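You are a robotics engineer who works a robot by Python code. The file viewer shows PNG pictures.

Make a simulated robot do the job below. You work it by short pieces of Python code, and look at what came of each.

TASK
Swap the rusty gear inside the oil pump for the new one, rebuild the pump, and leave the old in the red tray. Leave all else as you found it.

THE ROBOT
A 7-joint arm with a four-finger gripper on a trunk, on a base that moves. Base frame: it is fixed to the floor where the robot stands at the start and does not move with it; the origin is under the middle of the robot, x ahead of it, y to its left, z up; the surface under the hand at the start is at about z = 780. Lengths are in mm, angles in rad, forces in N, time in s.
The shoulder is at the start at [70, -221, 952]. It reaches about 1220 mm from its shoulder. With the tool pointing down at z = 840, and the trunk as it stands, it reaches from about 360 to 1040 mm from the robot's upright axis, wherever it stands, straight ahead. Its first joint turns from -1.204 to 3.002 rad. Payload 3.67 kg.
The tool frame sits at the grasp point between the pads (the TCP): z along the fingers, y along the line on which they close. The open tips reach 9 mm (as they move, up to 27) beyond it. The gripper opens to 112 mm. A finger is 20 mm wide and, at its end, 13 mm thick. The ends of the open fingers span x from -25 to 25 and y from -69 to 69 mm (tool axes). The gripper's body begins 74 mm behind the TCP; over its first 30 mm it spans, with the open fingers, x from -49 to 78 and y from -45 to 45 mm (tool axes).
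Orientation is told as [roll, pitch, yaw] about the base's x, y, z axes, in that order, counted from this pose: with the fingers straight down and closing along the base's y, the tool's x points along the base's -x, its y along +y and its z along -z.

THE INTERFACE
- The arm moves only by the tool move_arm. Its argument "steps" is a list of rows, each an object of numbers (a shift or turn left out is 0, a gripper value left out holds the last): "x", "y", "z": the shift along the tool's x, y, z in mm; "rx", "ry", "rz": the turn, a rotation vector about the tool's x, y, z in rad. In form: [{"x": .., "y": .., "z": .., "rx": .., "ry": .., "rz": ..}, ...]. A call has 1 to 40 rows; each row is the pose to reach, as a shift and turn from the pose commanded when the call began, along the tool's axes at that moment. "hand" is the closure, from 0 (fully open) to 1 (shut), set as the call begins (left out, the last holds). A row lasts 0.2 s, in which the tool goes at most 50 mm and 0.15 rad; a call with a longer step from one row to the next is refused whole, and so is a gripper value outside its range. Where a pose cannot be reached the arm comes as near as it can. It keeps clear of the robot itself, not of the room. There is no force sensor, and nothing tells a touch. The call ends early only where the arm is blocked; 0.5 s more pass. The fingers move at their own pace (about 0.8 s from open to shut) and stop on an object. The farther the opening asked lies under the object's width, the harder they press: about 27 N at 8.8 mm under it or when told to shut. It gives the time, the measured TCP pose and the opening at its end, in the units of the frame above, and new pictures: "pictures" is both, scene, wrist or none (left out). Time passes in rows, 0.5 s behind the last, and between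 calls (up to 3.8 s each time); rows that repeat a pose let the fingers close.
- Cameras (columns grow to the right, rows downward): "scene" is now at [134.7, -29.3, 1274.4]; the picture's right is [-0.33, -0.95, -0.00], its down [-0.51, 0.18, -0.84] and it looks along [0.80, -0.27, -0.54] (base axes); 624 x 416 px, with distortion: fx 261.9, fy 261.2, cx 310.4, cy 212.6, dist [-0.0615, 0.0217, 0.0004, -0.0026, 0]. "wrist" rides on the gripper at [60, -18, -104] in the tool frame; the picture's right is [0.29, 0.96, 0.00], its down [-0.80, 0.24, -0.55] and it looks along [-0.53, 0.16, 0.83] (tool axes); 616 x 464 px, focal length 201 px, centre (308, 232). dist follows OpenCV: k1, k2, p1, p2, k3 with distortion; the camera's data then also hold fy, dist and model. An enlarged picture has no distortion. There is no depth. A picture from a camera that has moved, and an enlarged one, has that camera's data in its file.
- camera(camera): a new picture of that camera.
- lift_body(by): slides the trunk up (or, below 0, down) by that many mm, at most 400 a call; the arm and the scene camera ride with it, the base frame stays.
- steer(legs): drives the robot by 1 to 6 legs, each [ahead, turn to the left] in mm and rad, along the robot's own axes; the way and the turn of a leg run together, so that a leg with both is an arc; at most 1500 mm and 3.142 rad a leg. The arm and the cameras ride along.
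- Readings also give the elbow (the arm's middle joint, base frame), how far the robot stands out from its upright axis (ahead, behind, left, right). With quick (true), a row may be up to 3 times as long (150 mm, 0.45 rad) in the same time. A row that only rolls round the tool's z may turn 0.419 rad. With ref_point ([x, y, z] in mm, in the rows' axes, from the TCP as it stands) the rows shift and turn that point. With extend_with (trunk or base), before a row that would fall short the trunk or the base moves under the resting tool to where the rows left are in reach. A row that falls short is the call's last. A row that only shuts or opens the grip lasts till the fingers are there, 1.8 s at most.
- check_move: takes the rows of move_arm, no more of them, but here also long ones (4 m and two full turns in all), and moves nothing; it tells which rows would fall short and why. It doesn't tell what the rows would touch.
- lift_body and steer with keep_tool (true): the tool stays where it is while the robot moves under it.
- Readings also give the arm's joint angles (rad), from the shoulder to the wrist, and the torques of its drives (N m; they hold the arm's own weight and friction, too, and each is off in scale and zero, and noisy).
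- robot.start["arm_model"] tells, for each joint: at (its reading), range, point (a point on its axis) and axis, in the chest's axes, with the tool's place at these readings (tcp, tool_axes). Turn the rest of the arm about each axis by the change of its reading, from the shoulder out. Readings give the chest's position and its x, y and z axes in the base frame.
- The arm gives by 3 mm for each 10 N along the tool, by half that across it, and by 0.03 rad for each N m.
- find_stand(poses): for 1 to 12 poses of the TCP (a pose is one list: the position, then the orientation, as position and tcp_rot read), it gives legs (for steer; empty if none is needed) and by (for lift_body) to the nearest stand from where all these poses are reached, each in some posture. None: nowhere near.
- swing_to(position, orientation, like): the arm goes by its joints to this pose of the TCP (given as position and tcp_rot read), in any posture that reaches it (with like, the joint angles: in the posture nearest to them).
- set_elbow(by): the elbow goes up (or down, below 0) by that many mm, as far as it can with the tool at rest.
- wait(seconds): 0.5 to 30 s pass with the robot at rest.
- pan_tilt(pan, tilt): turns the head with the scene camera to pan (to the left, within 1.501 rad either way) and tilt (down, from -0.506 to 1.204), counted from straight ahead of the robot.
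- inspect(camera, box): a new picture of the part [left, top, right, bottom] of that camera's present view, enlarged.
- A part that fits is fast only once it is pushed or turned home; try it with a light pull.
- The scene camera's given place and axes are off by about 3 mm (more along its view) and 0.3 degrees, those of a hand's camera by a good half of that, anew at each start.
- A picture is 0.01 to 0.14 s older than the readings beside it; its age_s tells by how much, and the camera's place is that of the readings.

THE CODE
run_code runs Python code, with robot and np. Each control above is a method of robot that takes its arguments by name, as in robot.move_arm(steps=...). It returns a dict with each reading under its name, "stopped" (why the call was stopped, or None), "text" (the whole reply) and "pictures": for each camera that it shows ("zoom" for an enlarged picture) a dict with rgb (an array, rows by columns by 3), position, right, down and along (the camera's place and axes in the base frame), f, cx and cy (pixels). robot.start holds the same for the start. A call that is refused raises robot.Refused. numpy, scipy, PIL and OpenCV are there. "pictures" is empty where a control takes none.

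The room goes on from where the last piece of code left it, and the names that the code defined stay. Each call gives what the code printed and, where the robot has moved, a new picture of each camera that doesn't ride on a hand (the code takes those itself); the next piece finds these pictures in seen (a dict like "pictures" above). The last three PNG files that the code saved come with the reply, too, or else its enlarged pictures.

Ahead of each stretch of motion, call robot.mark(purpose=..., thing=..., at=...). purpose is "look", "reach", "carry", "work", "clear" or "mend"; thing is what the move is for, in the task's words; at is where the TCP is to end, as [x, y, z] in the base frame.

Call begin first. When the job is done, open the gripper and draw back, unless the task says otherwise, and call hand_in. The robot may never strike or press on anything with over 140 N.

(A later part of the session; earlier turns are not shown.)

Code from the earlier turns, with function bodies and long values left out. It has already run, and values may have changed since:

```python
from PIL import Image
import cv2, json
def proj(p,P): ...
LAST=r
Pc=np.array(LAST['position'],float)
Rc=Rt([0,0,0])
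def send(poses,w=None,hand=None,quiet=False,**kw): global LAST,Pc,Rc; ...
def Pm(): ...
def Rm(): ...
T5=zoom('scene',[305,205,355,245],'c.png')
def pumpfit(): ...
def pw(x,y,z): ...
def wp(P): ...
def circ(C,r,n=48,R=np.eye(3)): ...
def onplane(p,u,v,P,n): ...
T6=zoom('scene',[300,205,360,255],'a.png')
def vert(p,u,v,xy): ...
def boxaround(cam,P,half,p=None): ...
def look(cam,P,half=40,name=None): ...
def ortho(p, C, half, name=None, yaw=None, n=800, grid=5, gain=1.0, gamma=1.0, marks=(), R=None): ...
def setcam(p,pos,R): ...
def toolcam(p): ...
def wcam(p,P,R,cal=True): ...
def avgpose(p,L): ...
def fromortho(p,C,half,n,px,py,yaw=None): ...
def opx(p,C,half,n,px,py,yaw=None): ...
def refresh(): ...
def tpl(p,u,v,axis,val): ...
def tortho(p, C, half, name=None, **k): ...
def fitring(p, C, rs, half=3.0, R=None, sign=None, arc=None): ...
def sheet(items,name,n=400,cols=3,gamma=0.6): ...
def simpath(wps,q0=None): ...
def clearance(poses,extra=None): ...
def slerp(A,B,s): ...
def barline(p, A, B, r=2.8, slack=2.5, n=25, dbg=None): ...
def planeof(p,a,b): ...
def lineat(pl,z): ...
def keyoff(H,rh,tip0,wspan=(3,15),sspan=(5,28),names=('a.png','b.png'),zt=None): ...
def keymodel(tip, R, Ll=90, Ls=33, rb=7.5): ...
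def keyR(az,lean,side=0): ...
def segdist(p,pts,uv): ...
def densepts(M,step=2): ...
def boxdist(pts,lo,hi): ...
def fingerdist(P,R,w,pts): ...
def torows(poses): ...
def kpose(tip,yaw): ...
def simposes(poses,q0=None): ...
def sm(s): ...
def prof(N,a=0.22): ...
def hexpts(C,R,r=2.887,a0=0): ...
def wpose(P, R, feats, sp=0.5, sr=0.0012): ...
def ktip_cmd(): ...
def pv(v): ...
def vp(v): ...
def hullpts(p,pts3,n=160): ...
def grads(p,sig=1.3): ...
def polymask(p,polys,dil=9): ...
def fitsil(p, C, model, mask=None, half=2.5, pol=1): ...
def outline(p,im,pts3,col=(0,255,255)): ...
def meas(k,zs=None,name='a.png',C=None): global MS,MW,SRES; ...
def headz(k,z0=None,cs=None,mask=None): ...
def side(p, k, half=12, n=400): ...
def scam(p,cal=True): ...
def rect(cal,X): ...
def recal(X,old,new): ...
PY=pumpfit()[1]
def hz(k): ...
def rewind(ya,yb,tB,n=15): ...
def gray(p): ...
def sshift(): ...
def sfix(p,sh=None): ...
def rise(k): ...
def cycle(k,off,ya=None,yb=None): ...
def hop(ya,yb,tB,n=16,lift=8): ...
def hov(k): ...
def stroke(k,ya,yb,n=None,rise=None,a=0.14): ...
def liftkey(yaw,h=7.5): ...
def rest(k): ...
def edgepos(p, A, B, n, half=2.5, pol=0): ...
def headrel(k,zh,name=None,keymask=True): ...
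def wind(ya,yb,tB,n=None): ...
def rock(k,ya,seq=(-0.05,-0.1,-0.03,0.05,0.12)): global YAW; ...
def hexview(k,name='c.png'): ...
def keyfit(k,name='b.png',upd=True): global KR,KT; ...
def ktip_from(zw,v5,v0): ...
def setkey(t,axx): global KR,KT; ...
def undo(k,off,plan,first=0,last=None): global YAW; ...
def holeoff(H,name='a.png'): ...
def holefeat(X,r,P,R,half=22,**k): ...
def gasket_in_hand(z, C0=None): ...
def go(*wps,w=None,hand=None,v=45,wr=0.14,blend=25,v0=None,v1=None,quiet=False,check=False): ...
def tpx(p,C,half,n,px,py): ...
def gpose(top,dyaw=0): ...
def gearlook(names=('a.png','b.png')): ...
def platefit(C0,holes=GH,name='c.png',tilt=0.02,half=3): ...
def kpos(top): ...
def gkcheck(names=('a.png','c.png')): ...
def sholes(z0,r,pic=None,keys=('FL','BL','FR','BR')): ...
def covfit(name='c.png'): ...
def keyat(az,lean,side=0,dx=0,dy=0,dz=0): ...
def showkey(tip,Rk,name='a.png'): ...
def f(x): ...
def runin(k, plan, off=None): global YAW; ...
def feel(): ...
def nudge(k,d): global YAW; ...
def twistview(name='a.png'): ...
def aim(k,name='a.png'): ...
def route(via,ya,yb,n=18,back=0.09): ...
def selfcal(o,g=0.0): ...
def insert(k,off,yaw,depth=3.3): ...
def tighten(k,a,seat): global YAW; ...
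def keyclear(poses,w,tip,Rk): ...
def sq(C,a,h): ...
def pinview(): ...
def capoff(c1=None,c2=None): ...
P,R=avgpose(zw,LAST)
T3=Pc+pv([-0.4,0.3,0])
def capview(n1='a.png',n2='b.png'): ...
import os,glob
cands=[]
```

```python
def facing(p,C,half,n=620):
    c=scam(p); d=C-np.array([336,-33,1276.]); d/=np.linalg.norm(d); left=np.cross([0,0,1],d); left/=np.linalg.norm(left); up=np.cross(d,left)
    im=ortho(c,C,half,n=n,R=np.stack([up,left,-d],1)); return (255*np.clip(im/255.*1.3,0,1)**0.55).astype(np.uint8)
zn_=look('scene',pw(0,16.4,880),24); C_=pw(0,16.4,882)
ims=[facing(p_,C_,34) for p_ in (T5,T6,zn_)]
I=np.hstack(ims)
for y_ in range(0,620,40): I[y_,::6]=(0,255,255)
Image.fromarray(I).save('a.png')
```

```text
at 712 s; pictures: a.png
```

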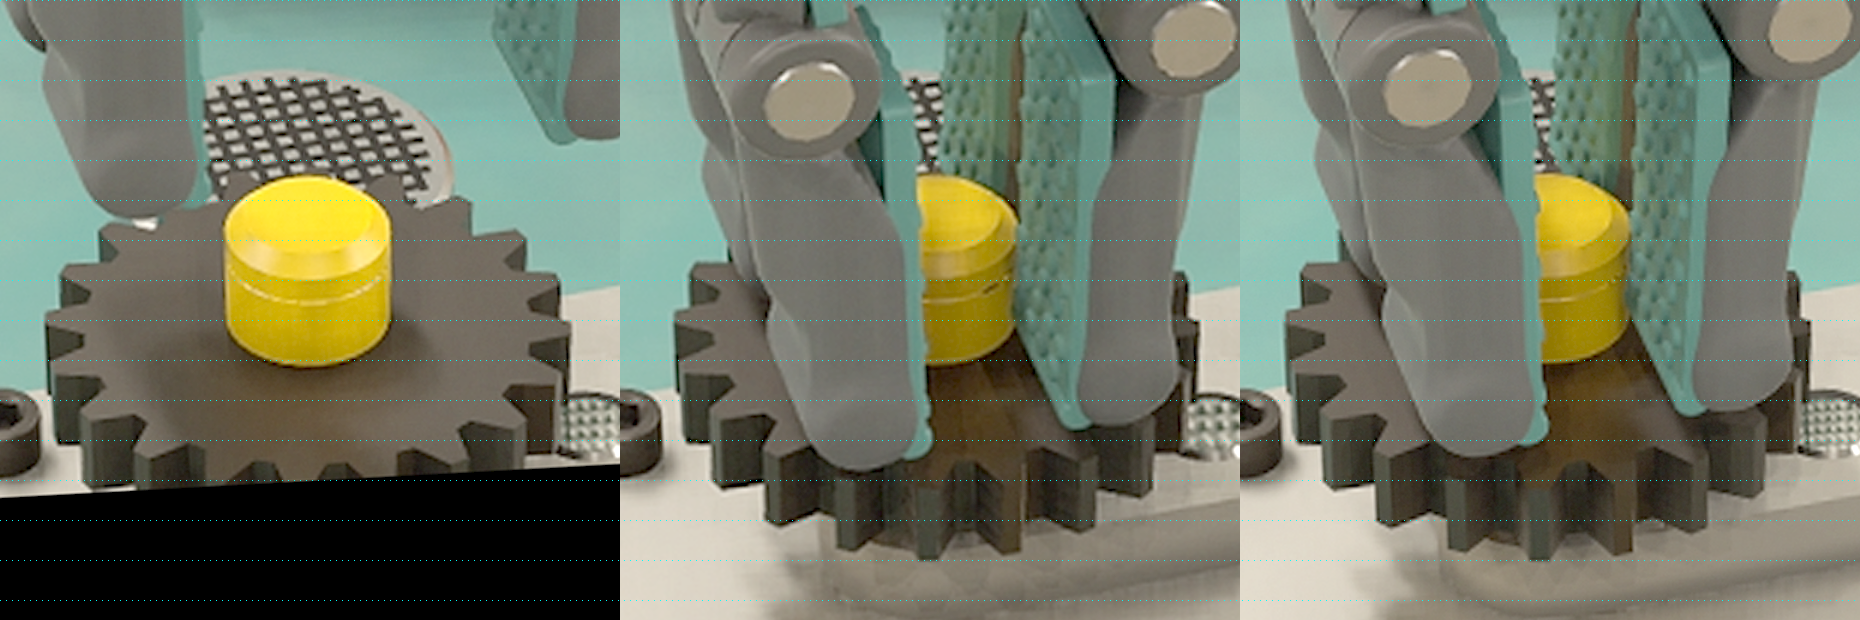

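```python
def shift(a,b,box):
    x0,y0,x1,y1=box; ga=cv2.cvtColor(a,cv2.COLOR_RGB2GRAY).astype(np.float32); gb=cv2.cvtColor(b,cv2.COLOR_RGB2GRAY).astype(np.float32)
    def e(g): g=cv2.GaussianBlur(g,(0,0),1.5); return np.hypot(cv2.Sobel(g,cv2.CV_32F,1,0),cv2.Sobel(g,cv2.CV_32F,0,1))**0.7
    m=cv2.matchTemplate(e(gb)[y0-14:y1+14,max(0,x0-14):x1+14],e(ga)[y0:y1,x0:x1],cv2.TM_CCOEFF_NORMED); j,i=np.unravel_index(m.argmax(),m.shape)
    dy=0.5*(m[j-1,i]-m[j+1,i])/(m[j-1,i]-2*m[j,i]+m[j+1,i]) if 0<j<m.shape[0]-1 else 0
    return i-min(14,x0),round(j-14+dy,1),round(float(m.max()),2)
def cmp(pn):
    b=facing(pn,C_,34)
    for nm,a in(('T5',ims[0]),('T6',ims[1])):
        print(nm,'screw',shift(a,b,(14,385,44,485)),'teeth L',shift(a,b,(40,255,110,450)),'cap top',shift(a,b,(315,165,385,290)),'cap bottom',shift(a,b,(315,320,385,375)))
cmp(zn_)
```

```text
T5 screw (np.int64(1), np.float64(0.6), 0.93) teeth L (np.int64(0), np.float64(-0.8), 0.94) cap top (np.int64(0), np.float64(-2.0), 0.71) cap bottom (np.int64(1), np.float64(-2.9), 0.94)
T6 screw (np.int64(0), np.float64(0.4), 0.9) teeth L (np.int64(-9), np.float64(0.3), 0.78) cap top (np.int64(-7), np.float64(-1.1), 0.86) cap bottom (np.int64(-8), np.float64(-1.1), 0.94)
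at 712 s; pictures: none, as the robot has not moved
```

```python
send([(np.array([T3[0],T3[1],z_]),Rc) for z_ in (902.5,901,900.3)])
zn2=look('scene',pw(0,16.4,880),24); cmp(zn2); capview()
```

```text
t 713.4 P [ 802.2 -235.4  910.4] rot [-0.002, -0.008, -0.129] w 14.7 | err [ 0.11 -0.15 10.1 ] [-3.   -7.68 -2.3 ] | stop None
   q [2.531, 0.848, 0.782, 2.105, -1.059, -1.314, 1.073] tau [17.49, -17.31, 7.47, -2.42, 0.98, 1.0, -0.06]
T5 screw (np.int64(4), np.float64(-0.1), 0.92) teeth L (np.int64(2), np.float64(-1.6), 0.95) cap top (np.int64(1), np.float64(-2.6), 0.7) cap bottom (np.int64(1), np.float64(-2.9), 0.94)
T6 screw (np.int64(3), np.float64(-0.3), 0.88) teeth L (np.int64(-7), np.float64(-0.5), 0.79) cap top (np.int64(-6), np.float64(-1.7), 0.87) cap bottom (np.int64(-6), np.float64(-1.9), 0.93)
cap top in tool (at z 14.8) [ 0.27 -0.19 14.8 ] TCP z 909.9315471430642
at 713 s; pictures: scene, a.png, b.png
```

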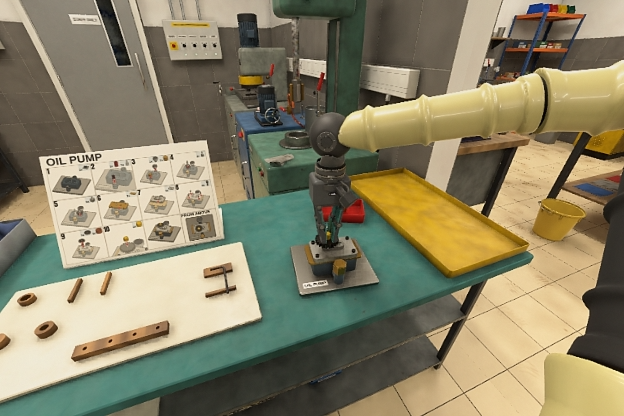

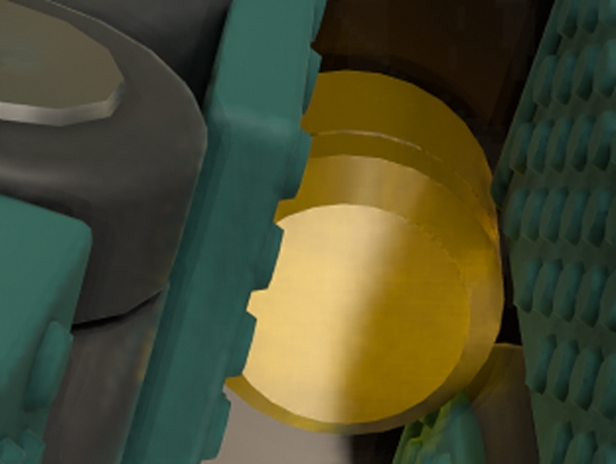

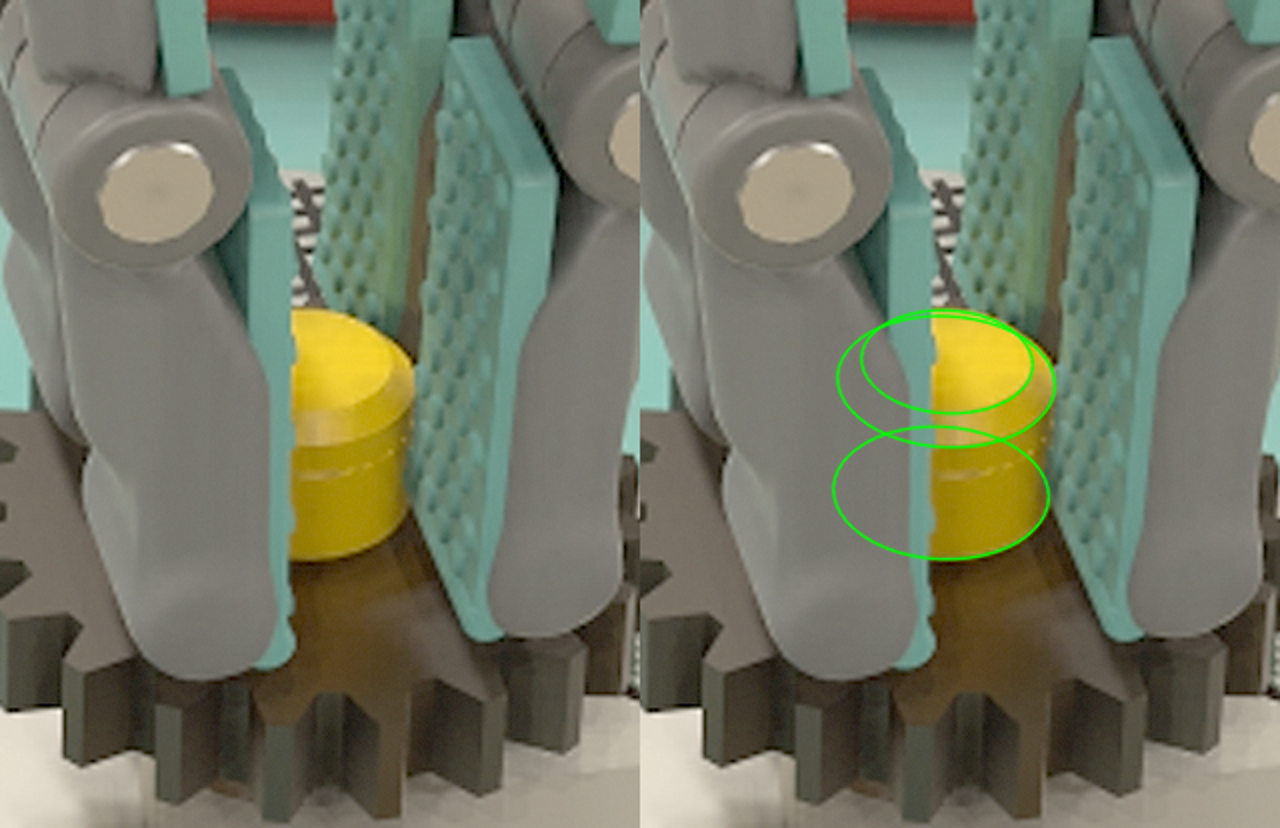

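```python
send([(np.array([T3[0],T3[1],z_]),Rc) for z_ in (904,908,910.8,912.0,912.6)])
zn3=look('scene',pw(0,16.4,880),24); cmp(zn3); capview()
```

```text
t 714.4 P [ 802.1 -235.6  910.6] rot [0.0, 0.0, -0.129] w 14.7 | err [ 0.01 -0.35 -2.  ] [ 0.    0.   -2.29] | stop None
   q [2.536, 0.846, 0.778, 2.103, -1.049, -1.316, 1.068] tau [34.47, -17.08, 17.96, -9.43, 0.07, 0.25, 0.07]
T5 screw (np.int64(2), np.float64(-0.6), 0.92) teeth L (np.int64(1), np.float64(-1.8), 0.96) cap top (np.int64(-1), np.float64(-4.2), 0.7) cap bottom (np.int64(0), np.float64(-4.1), 0.95)
T6 screw (np.int64(1), np.float64(-0.7), 0.89) teeth L (np.int64(-8), np.float64(-0.7), 0.79) cap top (np.int64(-8), np.float64(-3.3), 0.85) cap bottom (np.int64(-8), np.float64(-2.8), 0.93)
cap top in tool (at z 14.8) [ 0.31 -0.15 14.8 ] TCP z 910.6412336816576
at 714 s; pictures: scene, a.png, b.png
```

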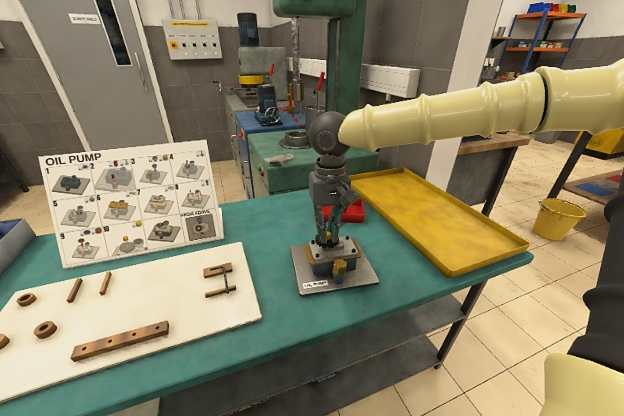

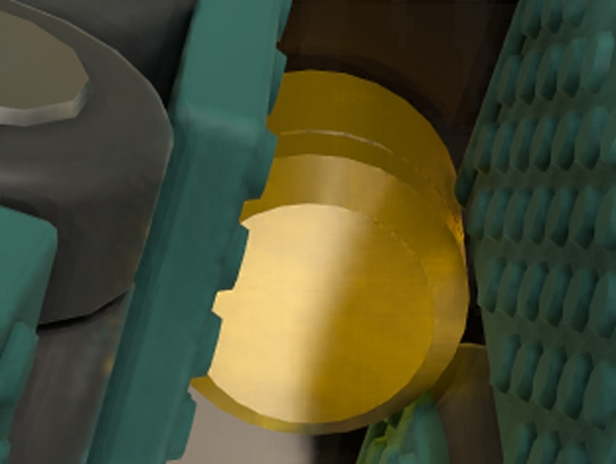

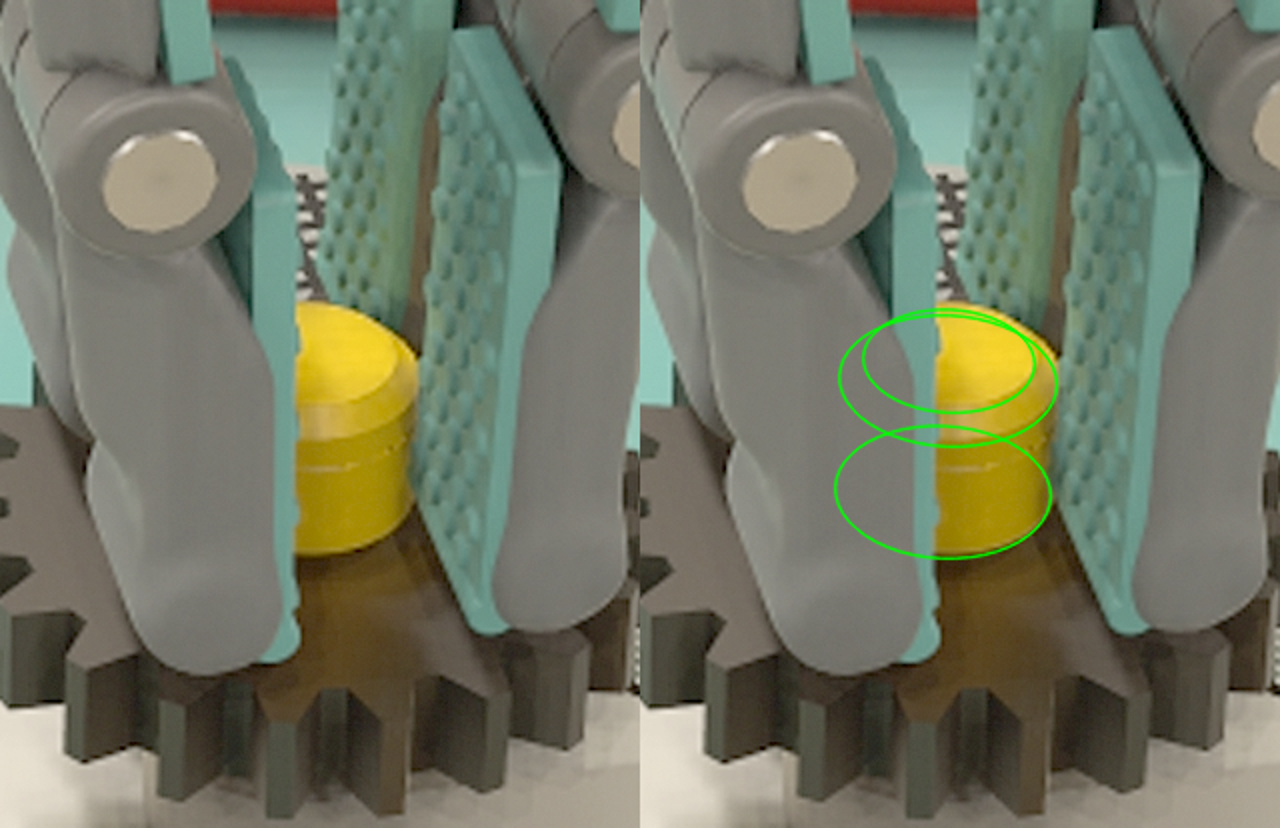

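```python
send([(np.array([T3[0],T3[1],z_]),Rc) for z_ in (913.4,913.9)])
zn4=look('scene',pw(0,16.4,880),24); cmp(zn4); capview()
```

```text
t 715.2 P [ 802.2 -235.4  914.4] rot [0.0, 0.0, -0.129] w 14.7 | err [ 0.11 -0.15  0.5 ] [ 0.    0.   -2.29] | stop None
   q [2.539, 0.848, 0.78, 2.1, -1.044, -1.321, 1.065] tau [31.22, -16.69, 15.71, -9.31, -0.02, 0.08, -0.05]
T5 screw (np.int64(4), np.float64(0.0), 0.92) teeth L (np.int64(3), np.float64(-0.6), 0.96) cap top (np.int64(14), np.int64(-14), 0.24) cap bottom (np.int64(-14), np.int64(-14), 0.46)
T6 screw (np.int64(3), np.float64(-0.1), 0.89) teeth L (np.int64(-6), np.float64(0.4), 0.8) cap top (np.int64(14), np.int64(-14), 0.35) cap bottom (np.int64(-14), np.int64(-14), 0.33)
cap top in tool (at z 14.8) [ 0.31 -0.13 14.8 ] TCP z 914.4269593613957
at 715 s; pictures: scene, a.png, b.png
```

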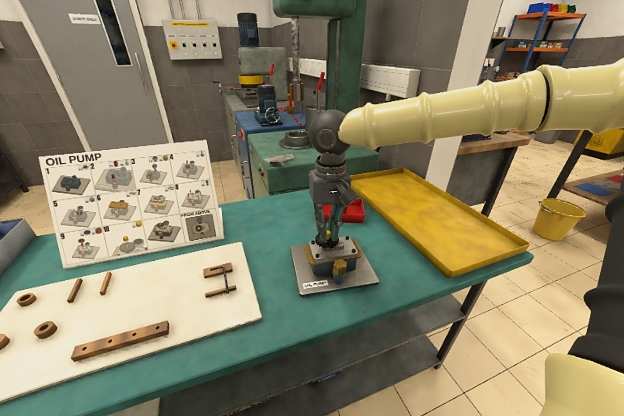

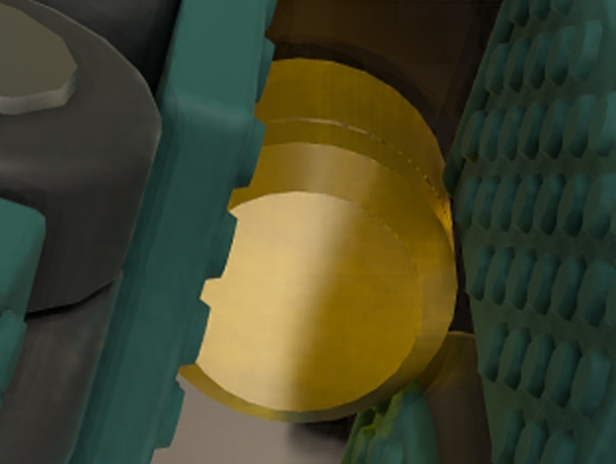

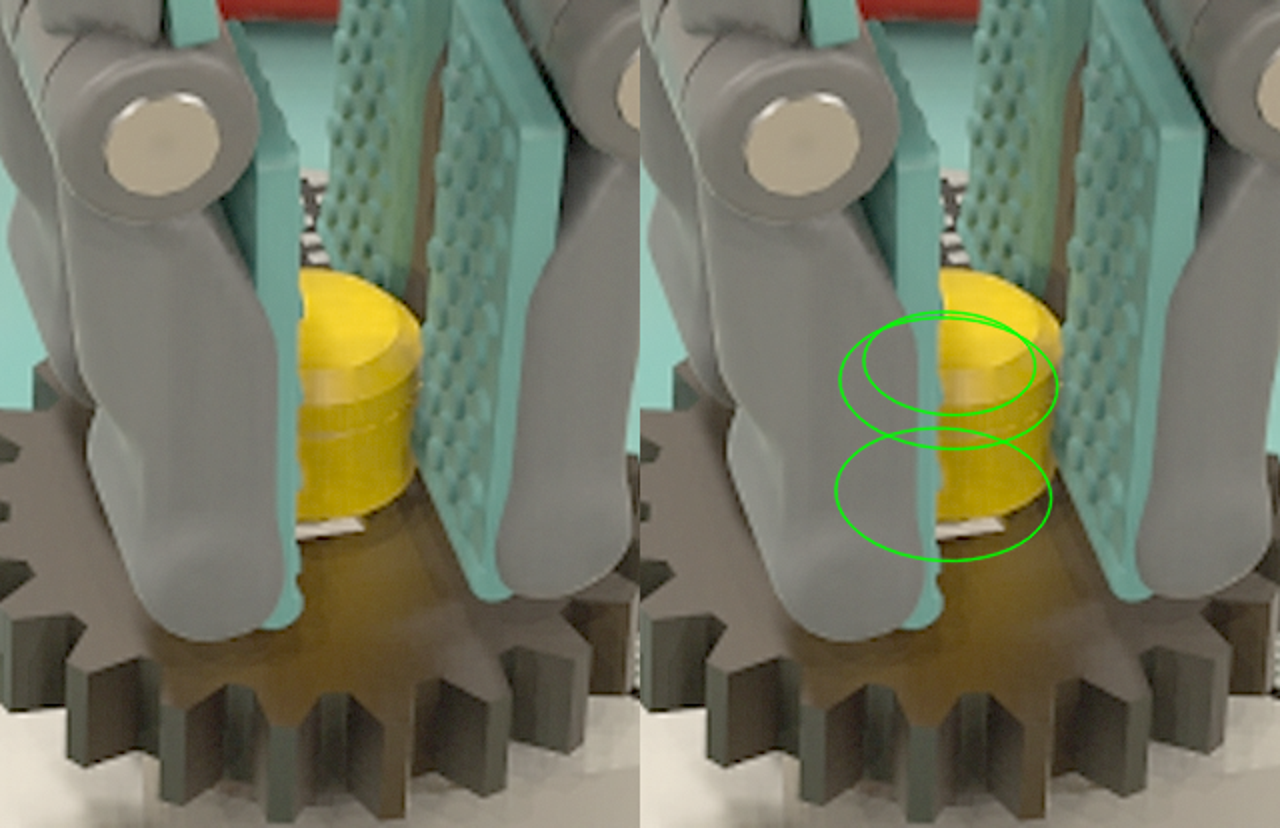

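```python
robot.mark(purpose='work',thing='yellow cap',at=[T3[0],T3[1],921.5])
send([(np.array([T3[0],T3[1],z_]),Rc) for z_ in (917,920,921.8)])
zw=look('wrist',pw(0,16.4,897),26); P,R=avgpose(zw,LAST); cw=wcam(zw,P,R); Xc=P+R@np.array([0.3,-0.17,14.8])
A=(255*np.clip(zw['rgb']/255.,0,1)**0.7).astype(np.uint8)
for pts,col in((circ(Xc,7),(0,255,0)),(sq([Xc[0],Xc[1],879.8],PY,4),(255,0,255))):
    cv2.polylines(A,[np.round(proj(cw,pts)*16).astype(np.int32)],True,col,1,cv2.LINE_AA,4)
Image.fromarray(A).resize((1232,928),Image.BICUBIC).save('a.png'); print(proj(cw,sq([Xc[0],Xc[1],879.8],PY,4))*2)
zs=look('scene',pw(0,16.4,892),9,'b.png')
```

```text
t 716.0 P [ 803.7 -234.4  922.3] rot [0.0, 0.002, -0.129] w 14.7 | err [1.61 0.85 0.5 ] [ 0.26  1.98 -2.29] | stop None
   q [2.538, 0.85, 0.798, 2.091, -1.037, -1.339, 1.063] tau [31.27, -17.27, 16.15, -9.35, 0.04, 0.05, -0.04]
[[756.6  417.14]
 [827.09 200.15]
 [589.38 133.93]
 [524.72 354.44]
 [756.6  417.14]]
at 716 s; pictures: scene, a.png, b.png
```

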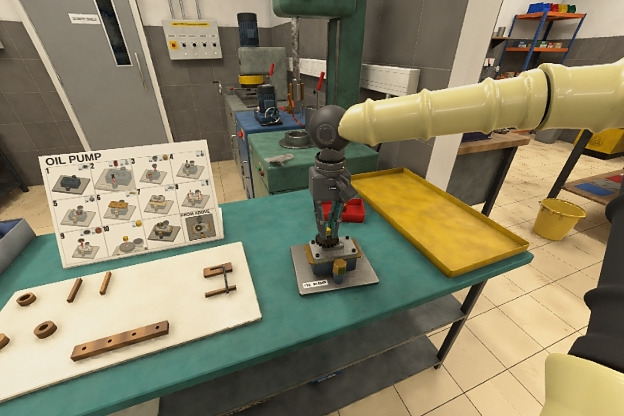

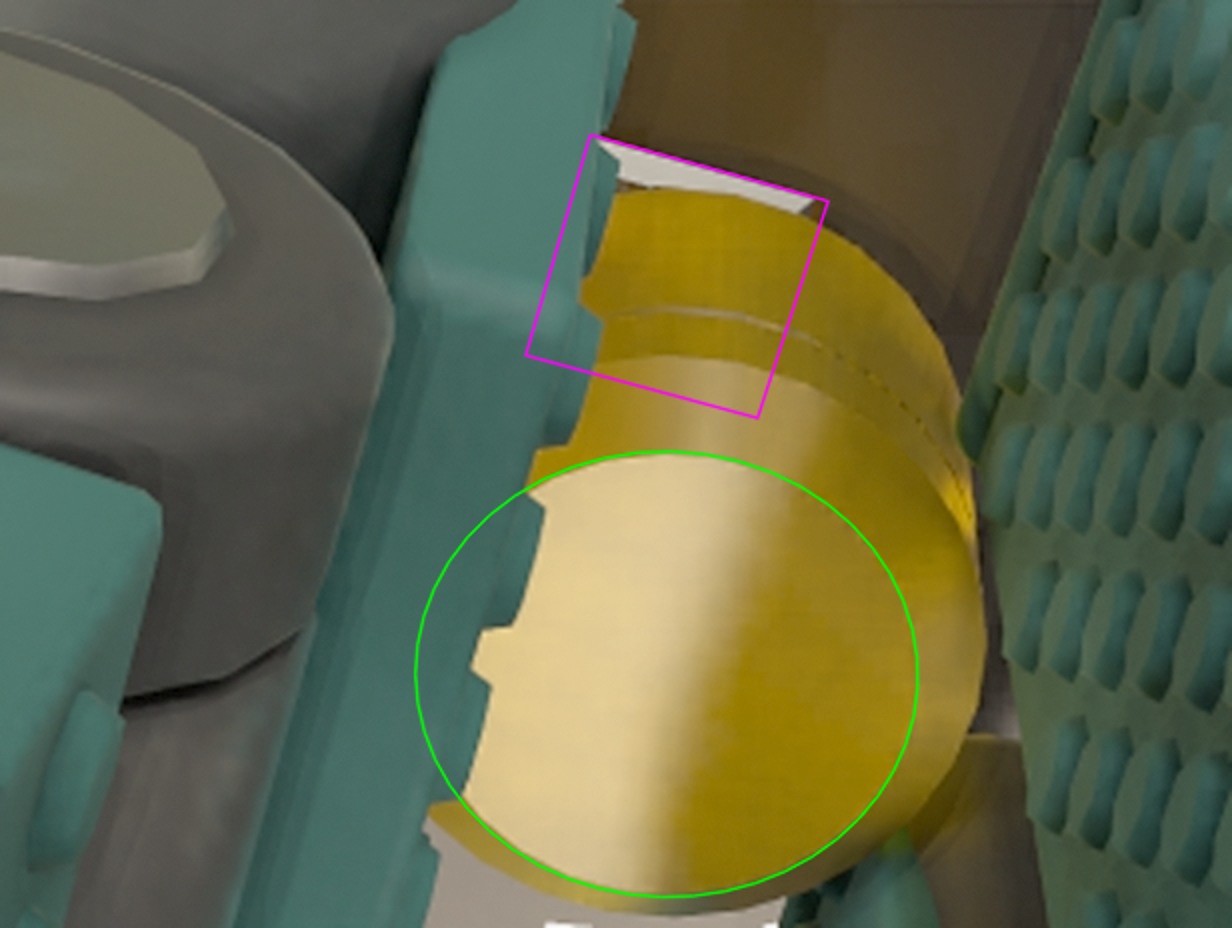

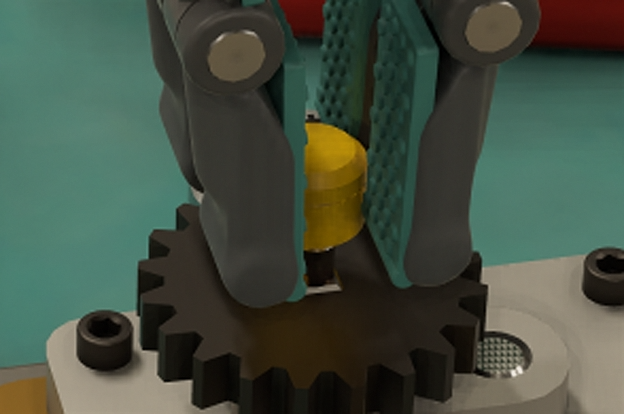

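```python
robot.mark(purpose='work',thing='yellow cap',at=[T3[0],T3[1],910])
T4_=T3+pv([0,-0.1,0])
send([(np.array([T4_[0],T4_[1],z_]),Rc) for z_ in (920.3,918.6,917,915,913,911,909,906.5,904,902,900.8)])
zn5=look('scene',pw(0,16.4,880),24); cmp(zn5); capview()
```

```text
t 718.3 P [ 802.5 -235.5  910.3] rot [0.0, -0.005, -0.13] w 14.7 | err [ 0.42 -0.15  9.5 ] [-0.64 -4.96 -3.29] | stop None
   q [2.532, 0.85, 0.782, 2.103, -1.054, -1.316, 1.07] tau [19.24, -17.37, 7.76, -3.24, 0.17, 0.72, -0.04]
T5 screw (np.int64(2), np.float64(-1.2), 0.92) teeth L (np.int64(1), np.float64(-2.2), 0.94) cap top (np.int64(0), np.float64(-1.2), 0.7) cap bottom (np.int64(2), np.float64(-2.1), 0.95)
T6 screw (np.int64(0), np.float64(-1.4), 0.9) teeth L (np.int64(-8), np.float64(-1.1), 0.78) cap top (np.int64(-7), np.float64(-0.3), 0.86) cap bottom (np.int64(-6), np.float64(-0.8), 0.94)
cap top in tool (at z 14.8) [ 0.33 -0.15 14.8 ] TCP z 910.2621784309854
at 718 s; pictures: scene, a.png, b.png
```

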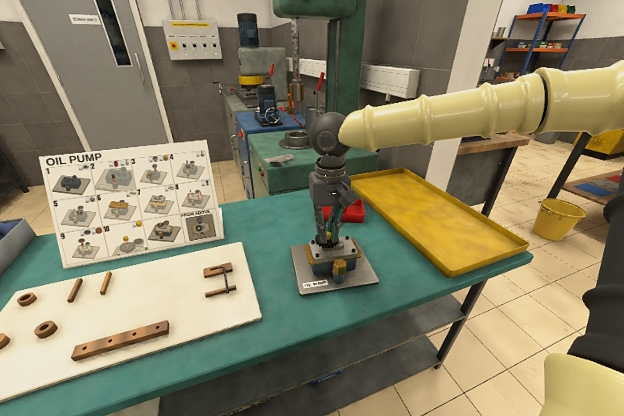

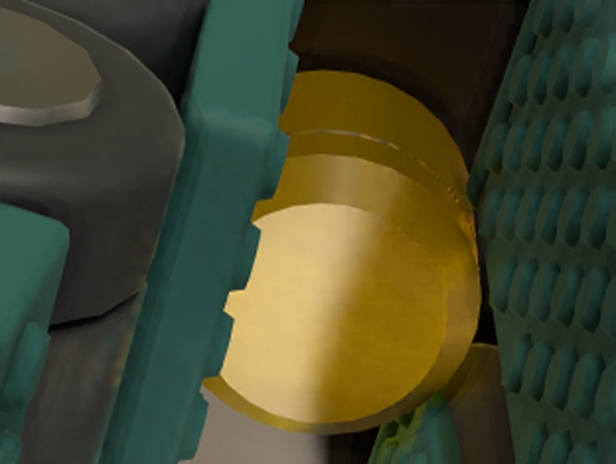

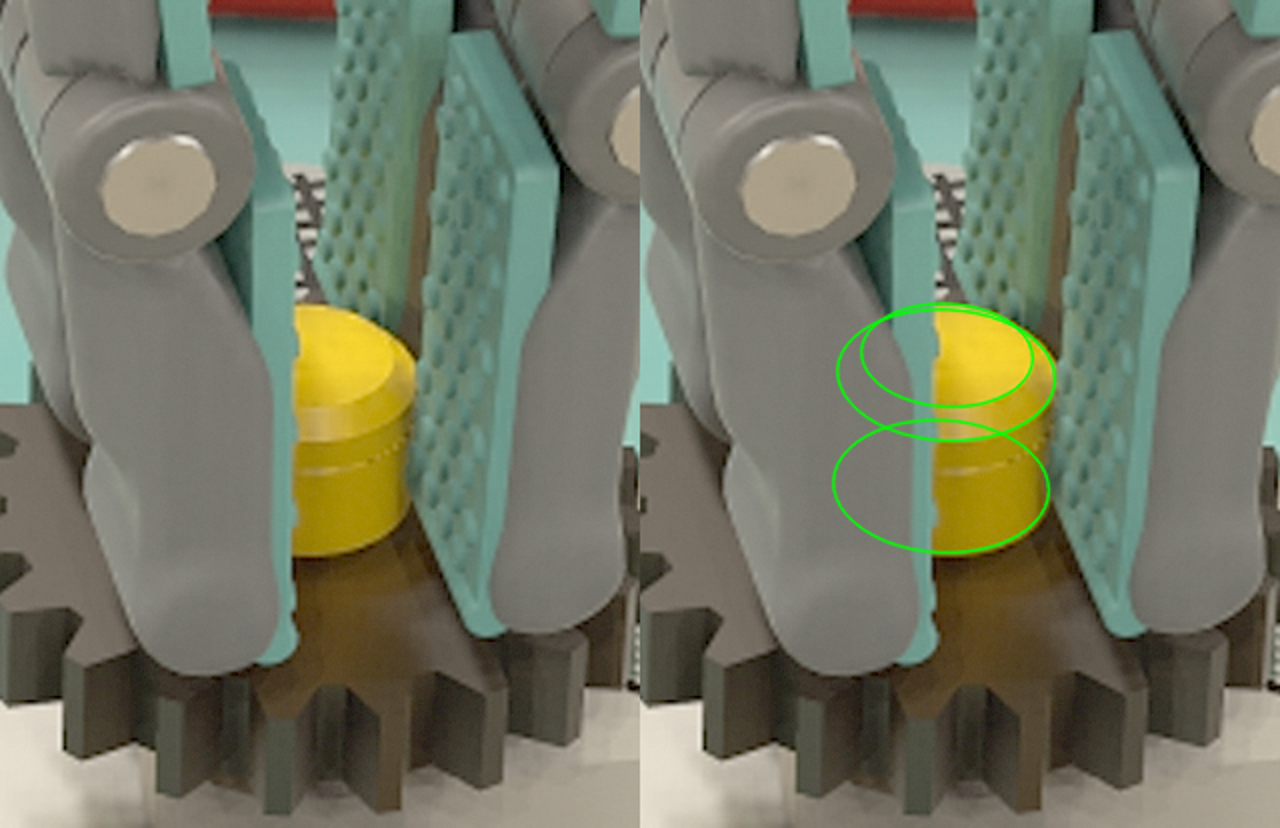

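```python
send([(np.array([T4_[0],T4_[1],z_]),Rc) for z_ in (904,908,910.5,911.7,912.2)])
zn6=look('scene',pw(0,16.4,880),24); cmp(zn6); capview()
```

```text
t 719.5 P [ 802.2 -237.2  911. ] rot [0.0, 0.003, -0.127] w 14.7 | err [ 0.12 -1.85 -1.2 ] [ 0.38  2.98 -0.29] | stop None
   q [2.536, 0.85, 0.778, 2.101, -1.047, -1.318, 1.065] tau [32.91, -16.19, 17.59, -9.73, -0.31, -0.33, 0.12]
T5 screw (np.int64(2), np.float64(-0.7), 0.92) teeth L (np.int64(1), np.float64(-1.4), 0.96) cap top (np.int64(1), np.float64(-6.1), 0.69) cap bottom (np.int64(3), np.float64(-7.1), 0.94)
T6 screw (np.int64(1), np.float64(-0.9), 0.9) teeth L (np.int64(-8), np.float64(-0.4), 0.8) cap top (np.int64(-6), np.float64(-5.1), 0.86) cap bottom (np.int64(-5), np.float64(-5.8), 0.93)
cap top in tool (at z 14.8) [ 0.33 -0.13 14.8 ] TCP z 911.3150425404584
at 720 s; pictures: scene, a.png, b.png
```

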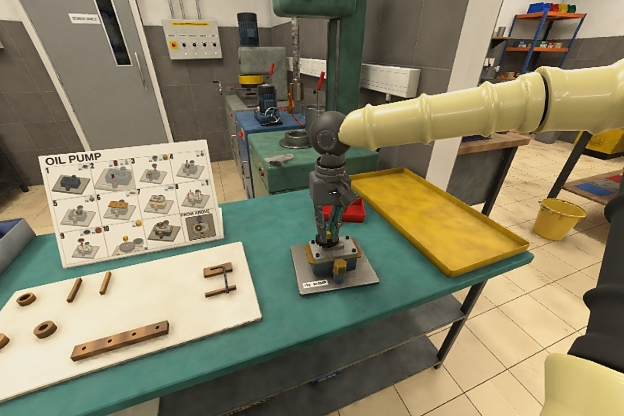

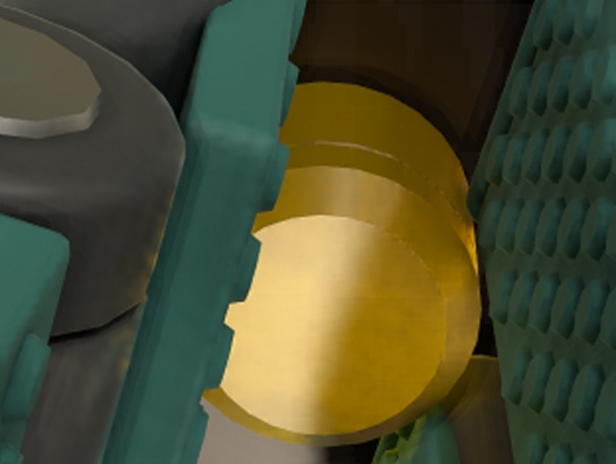

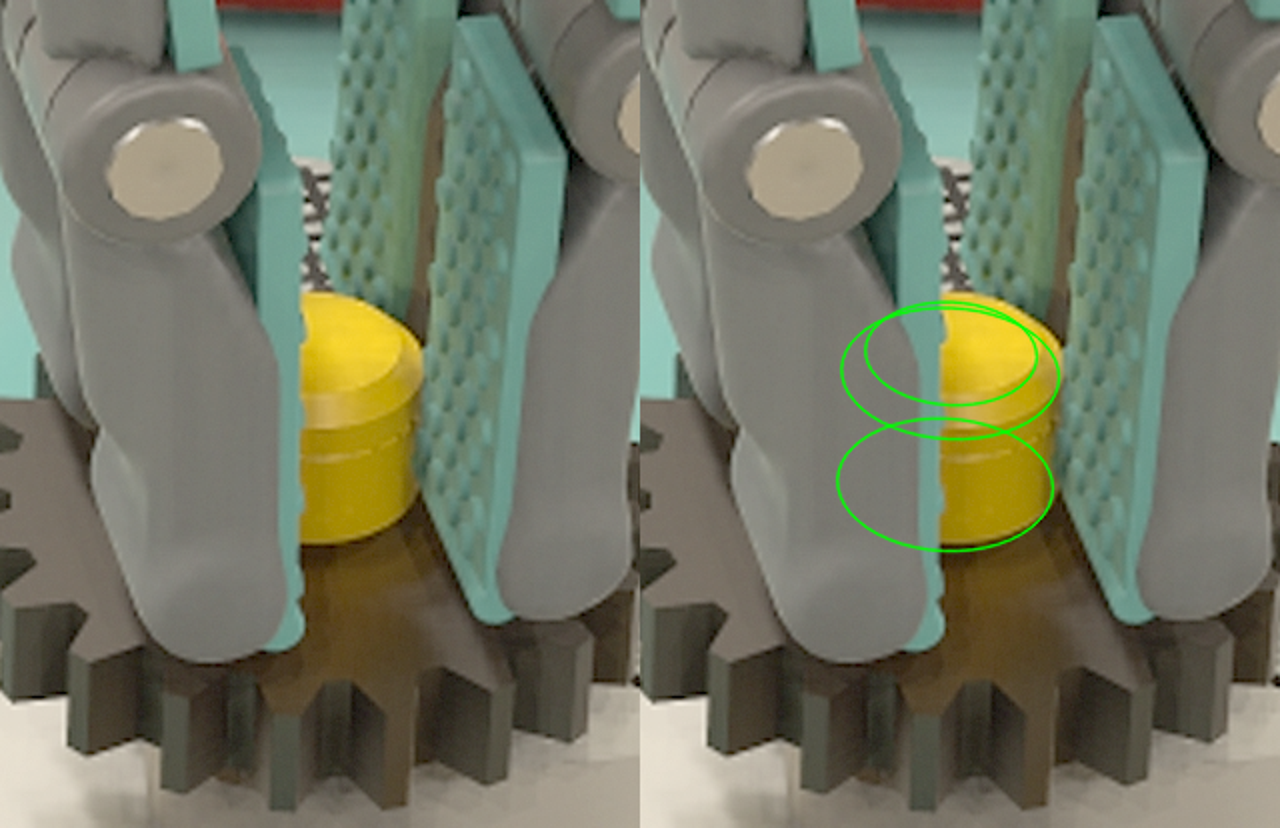

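```python
send([(np.array([T4_[0],T4_[1],z_]),Rc) for z_ in (912.7,913.2)])
tq=LAST['joint torques']; print('pull N ~',(tq[0]+1.6*tq[2]-57.9)/0.85)
zn7=look('scene',pw(0,16.4,880),24); cmp(zn7); capview()
Image.fromarray(np.hstack([facing(p_,C_,34) for p_ in (zn5,zn6,zn7)])).save('c.png')
```

```text
t 720.3 P [ 804.1 -237.1  914.9] rot [-0.002, 0.003, -0.127] w 14.7 | err [ 2.02 -1.75  1.7 ] [-1.6   3.23 -0.28] | stop None
   q [2.539, 0.848, 0.78, 2.098, -1.044, -1.323, 1.061] tau [30.6, -16.28, 16.07, -9.15, -0.04, 0.12, -0.05]
pull N ~ -1.8682352941176399
T5 screw (np.int64(3), np.float64(-0.4), 0.92) teeth L (np.int64(3), np.float64(-1.0), 0.96) cap top (np.int64(14), np.int64(-14), 0.18) cap bottom (np.int64(-14), np.int64(-14), 0.43)
T6 screw (np.int64(1), np.float64(-0.6), 0.91) teeth L (np.int64(-6), np.float64(0.2), 0.8) cap top (np.int64(14), np.int64(-14), 0.26) cap bottom (np.int64(-14), np.int64(-14), 0.25)
cap top in tool (at z 14.8) [ 0.35 -0.13 14.8 ] TCP z 914.8665928306403
at 720 s; pictures: scene, a.png, b.png, c.png
```

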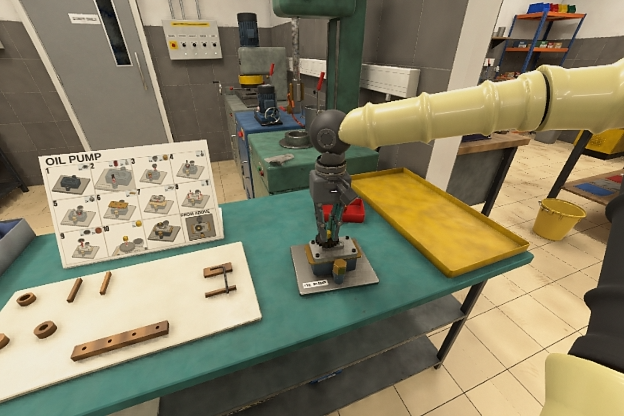

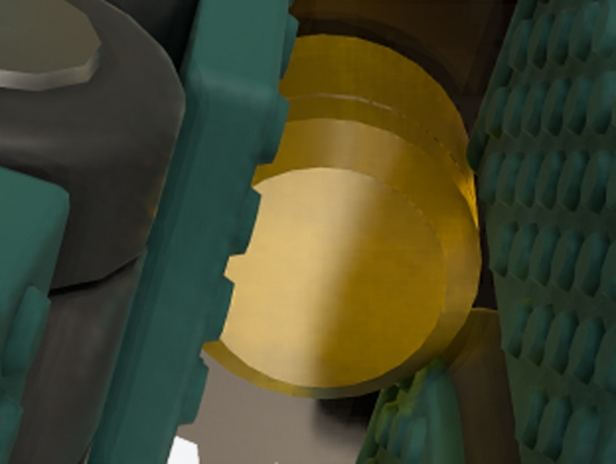

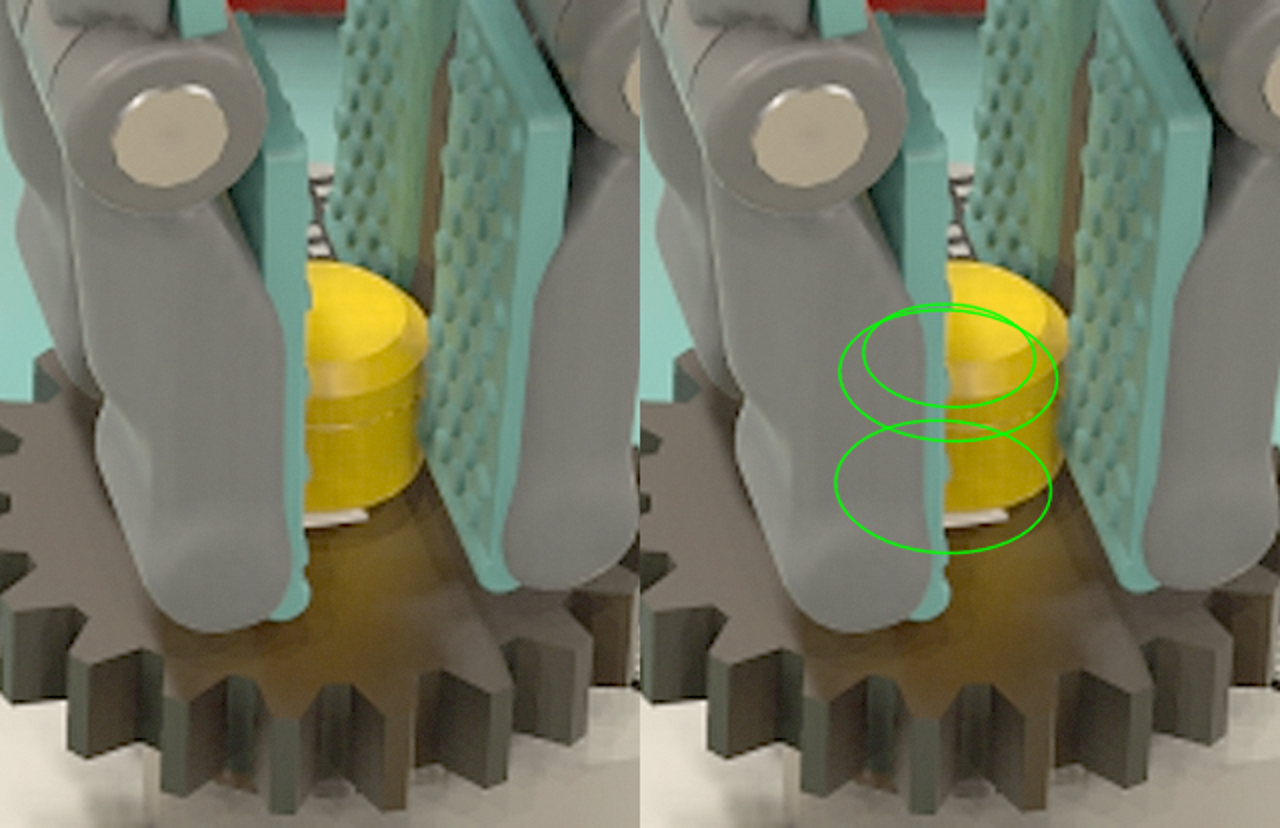

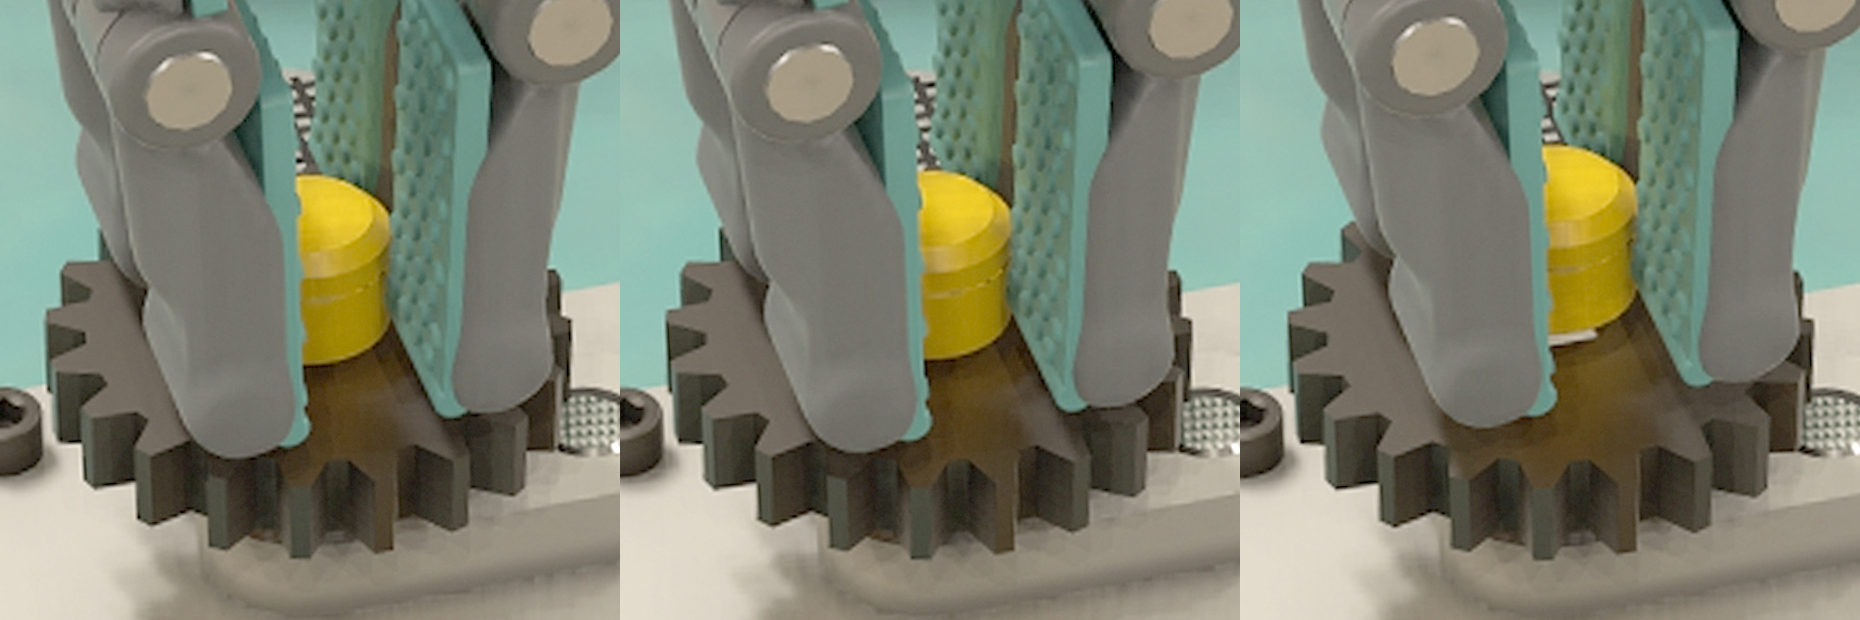

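```python
robot.mark(purpose='work',thing='yellow cap',at=[T3[0],T3[1],921.5])
send([(np.array([T3[0],T3[1],z_]),Rc) for z_ in (916.5,919.8,921.8)])
zw=look('wrist',pw(0,16.4,897),26); P,R=avgpose(zw,LAST); cw=wcam(zw,P,R); Xc=P+R@np.array([0.33,-0.14,14.8])
A=(255*np.clip(zw['rgb']/255.,0,1)**0.7).astype(np.uint8)
for pts,col in((circ(Xc,7),(0,255,0)),(sq([Xc[0],Xc[1],879.8],PY,4),(255,0,255))):
    cv2.polylines(A,[np.round(proj(cw,pts)*16).astype(np.int32)],True,col,1,cv2.LINE_AA,4)
Image.fromarray(A).resize((1232,928),Image.BICUBIC).save('a.png'); print(proj(cw,sq([Xc[0],Xc[1],879.8],PY,4))*2)
tq=LAST['joint torques']; print('free',(tq[0]+1.6*tq[2]-57.9)/0.85)
```

```text
t 721.2 P [ 801.9 -235.5  921. ] rot [-0.002, 0.003, -0.127] w 14.7 | err [-0.19 -0.25 -0.8 ] [-1.6   3.23 -0.28] | stop None
   q [2.538, 0.852, 0.798, 2.093, -1.038, -1.339, 1.065] tau [31.6, -15.97, 15.49, -9.11, -0.09, 0.08, 0.05]
[[711.49 448.3 ]
 [782.62 230.93]
 [544.29 164.06]
 [479.01 384.97]
 [711.49 448.3 ]]
free -1.7835294117647038
at 721 s; pictures: scene, a.png
```

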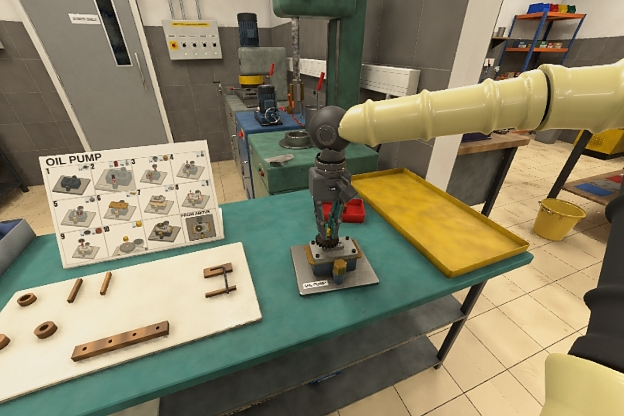

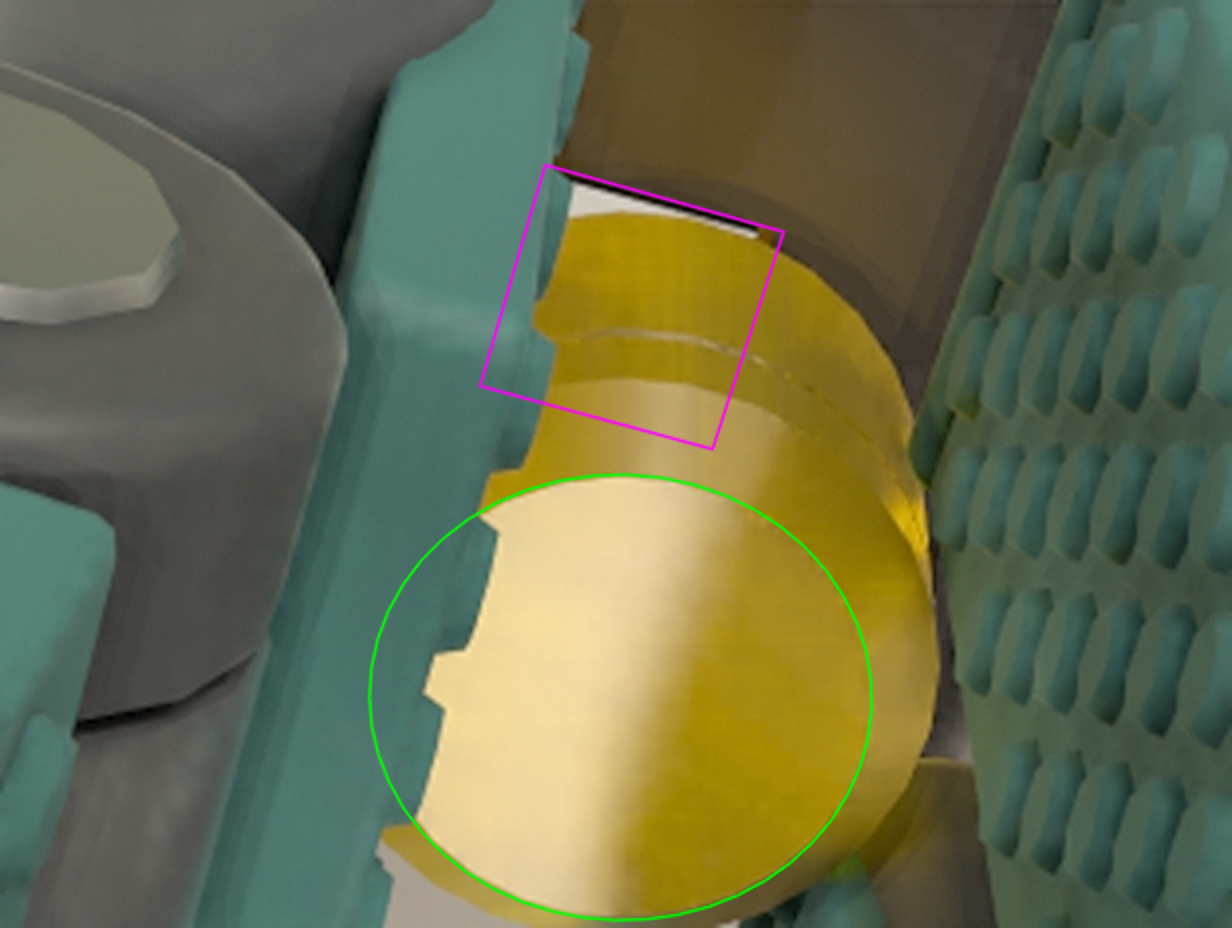

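```python
robot.mark(purpose='work',thing='yellow cap',at=[T3[0],T3[1],910])
T4_=T3+pv([0.1,-0.35,0])
send([(np.array([T4_[0],T4_[1],z_]),Rc) for z_ in (920.3,918.6,917,915,913,911,909,906.5,904,902,900.8)])
zn8=look('scene',pw(0,16.4,880),24); cmp(zn8); capview()
```

```text
t 723.6 P [ 801.3 -236.   910.4] rot [-0.001, -0.003, -0.129] w 14.7 | err [-0.85 -0.39  9.6 ] [-1.37 -2.85 -2.29] | stop None
   q [2.529, 0.85, 0.782, 2.103, -1.056, -1.316, 1.07] tau [20.07, -16.56, 7.89, -3.63, 0.02, 0.92, 0.01]
T5 screw (np.int64(2), np.float64(0.2), 0.94) teeth L (np.int64(2), np.float64(-0.3), 0.96) cap top (np.int64(0), np.float64(-1.8), 0.7) cap bottom (np.int64(1), np.float64(-1.7), 0.92)
T6 screw (np.int64(1), np.float64(0.1), 0.91) teeth L (np.int64(-7), np.float64(0.8), 0.8) cap top (np.int64(-7), np.float64(-0.9), 0.87) cap bottom (np.int64(-8), np.float64(-0.1), 0.94)
cap top in tool (at z 14.8) [ 0.33 -0.17 14.8 ] TCP z 909.9094838520796
at 724 s; pictures: scene, a.png, b.png
```

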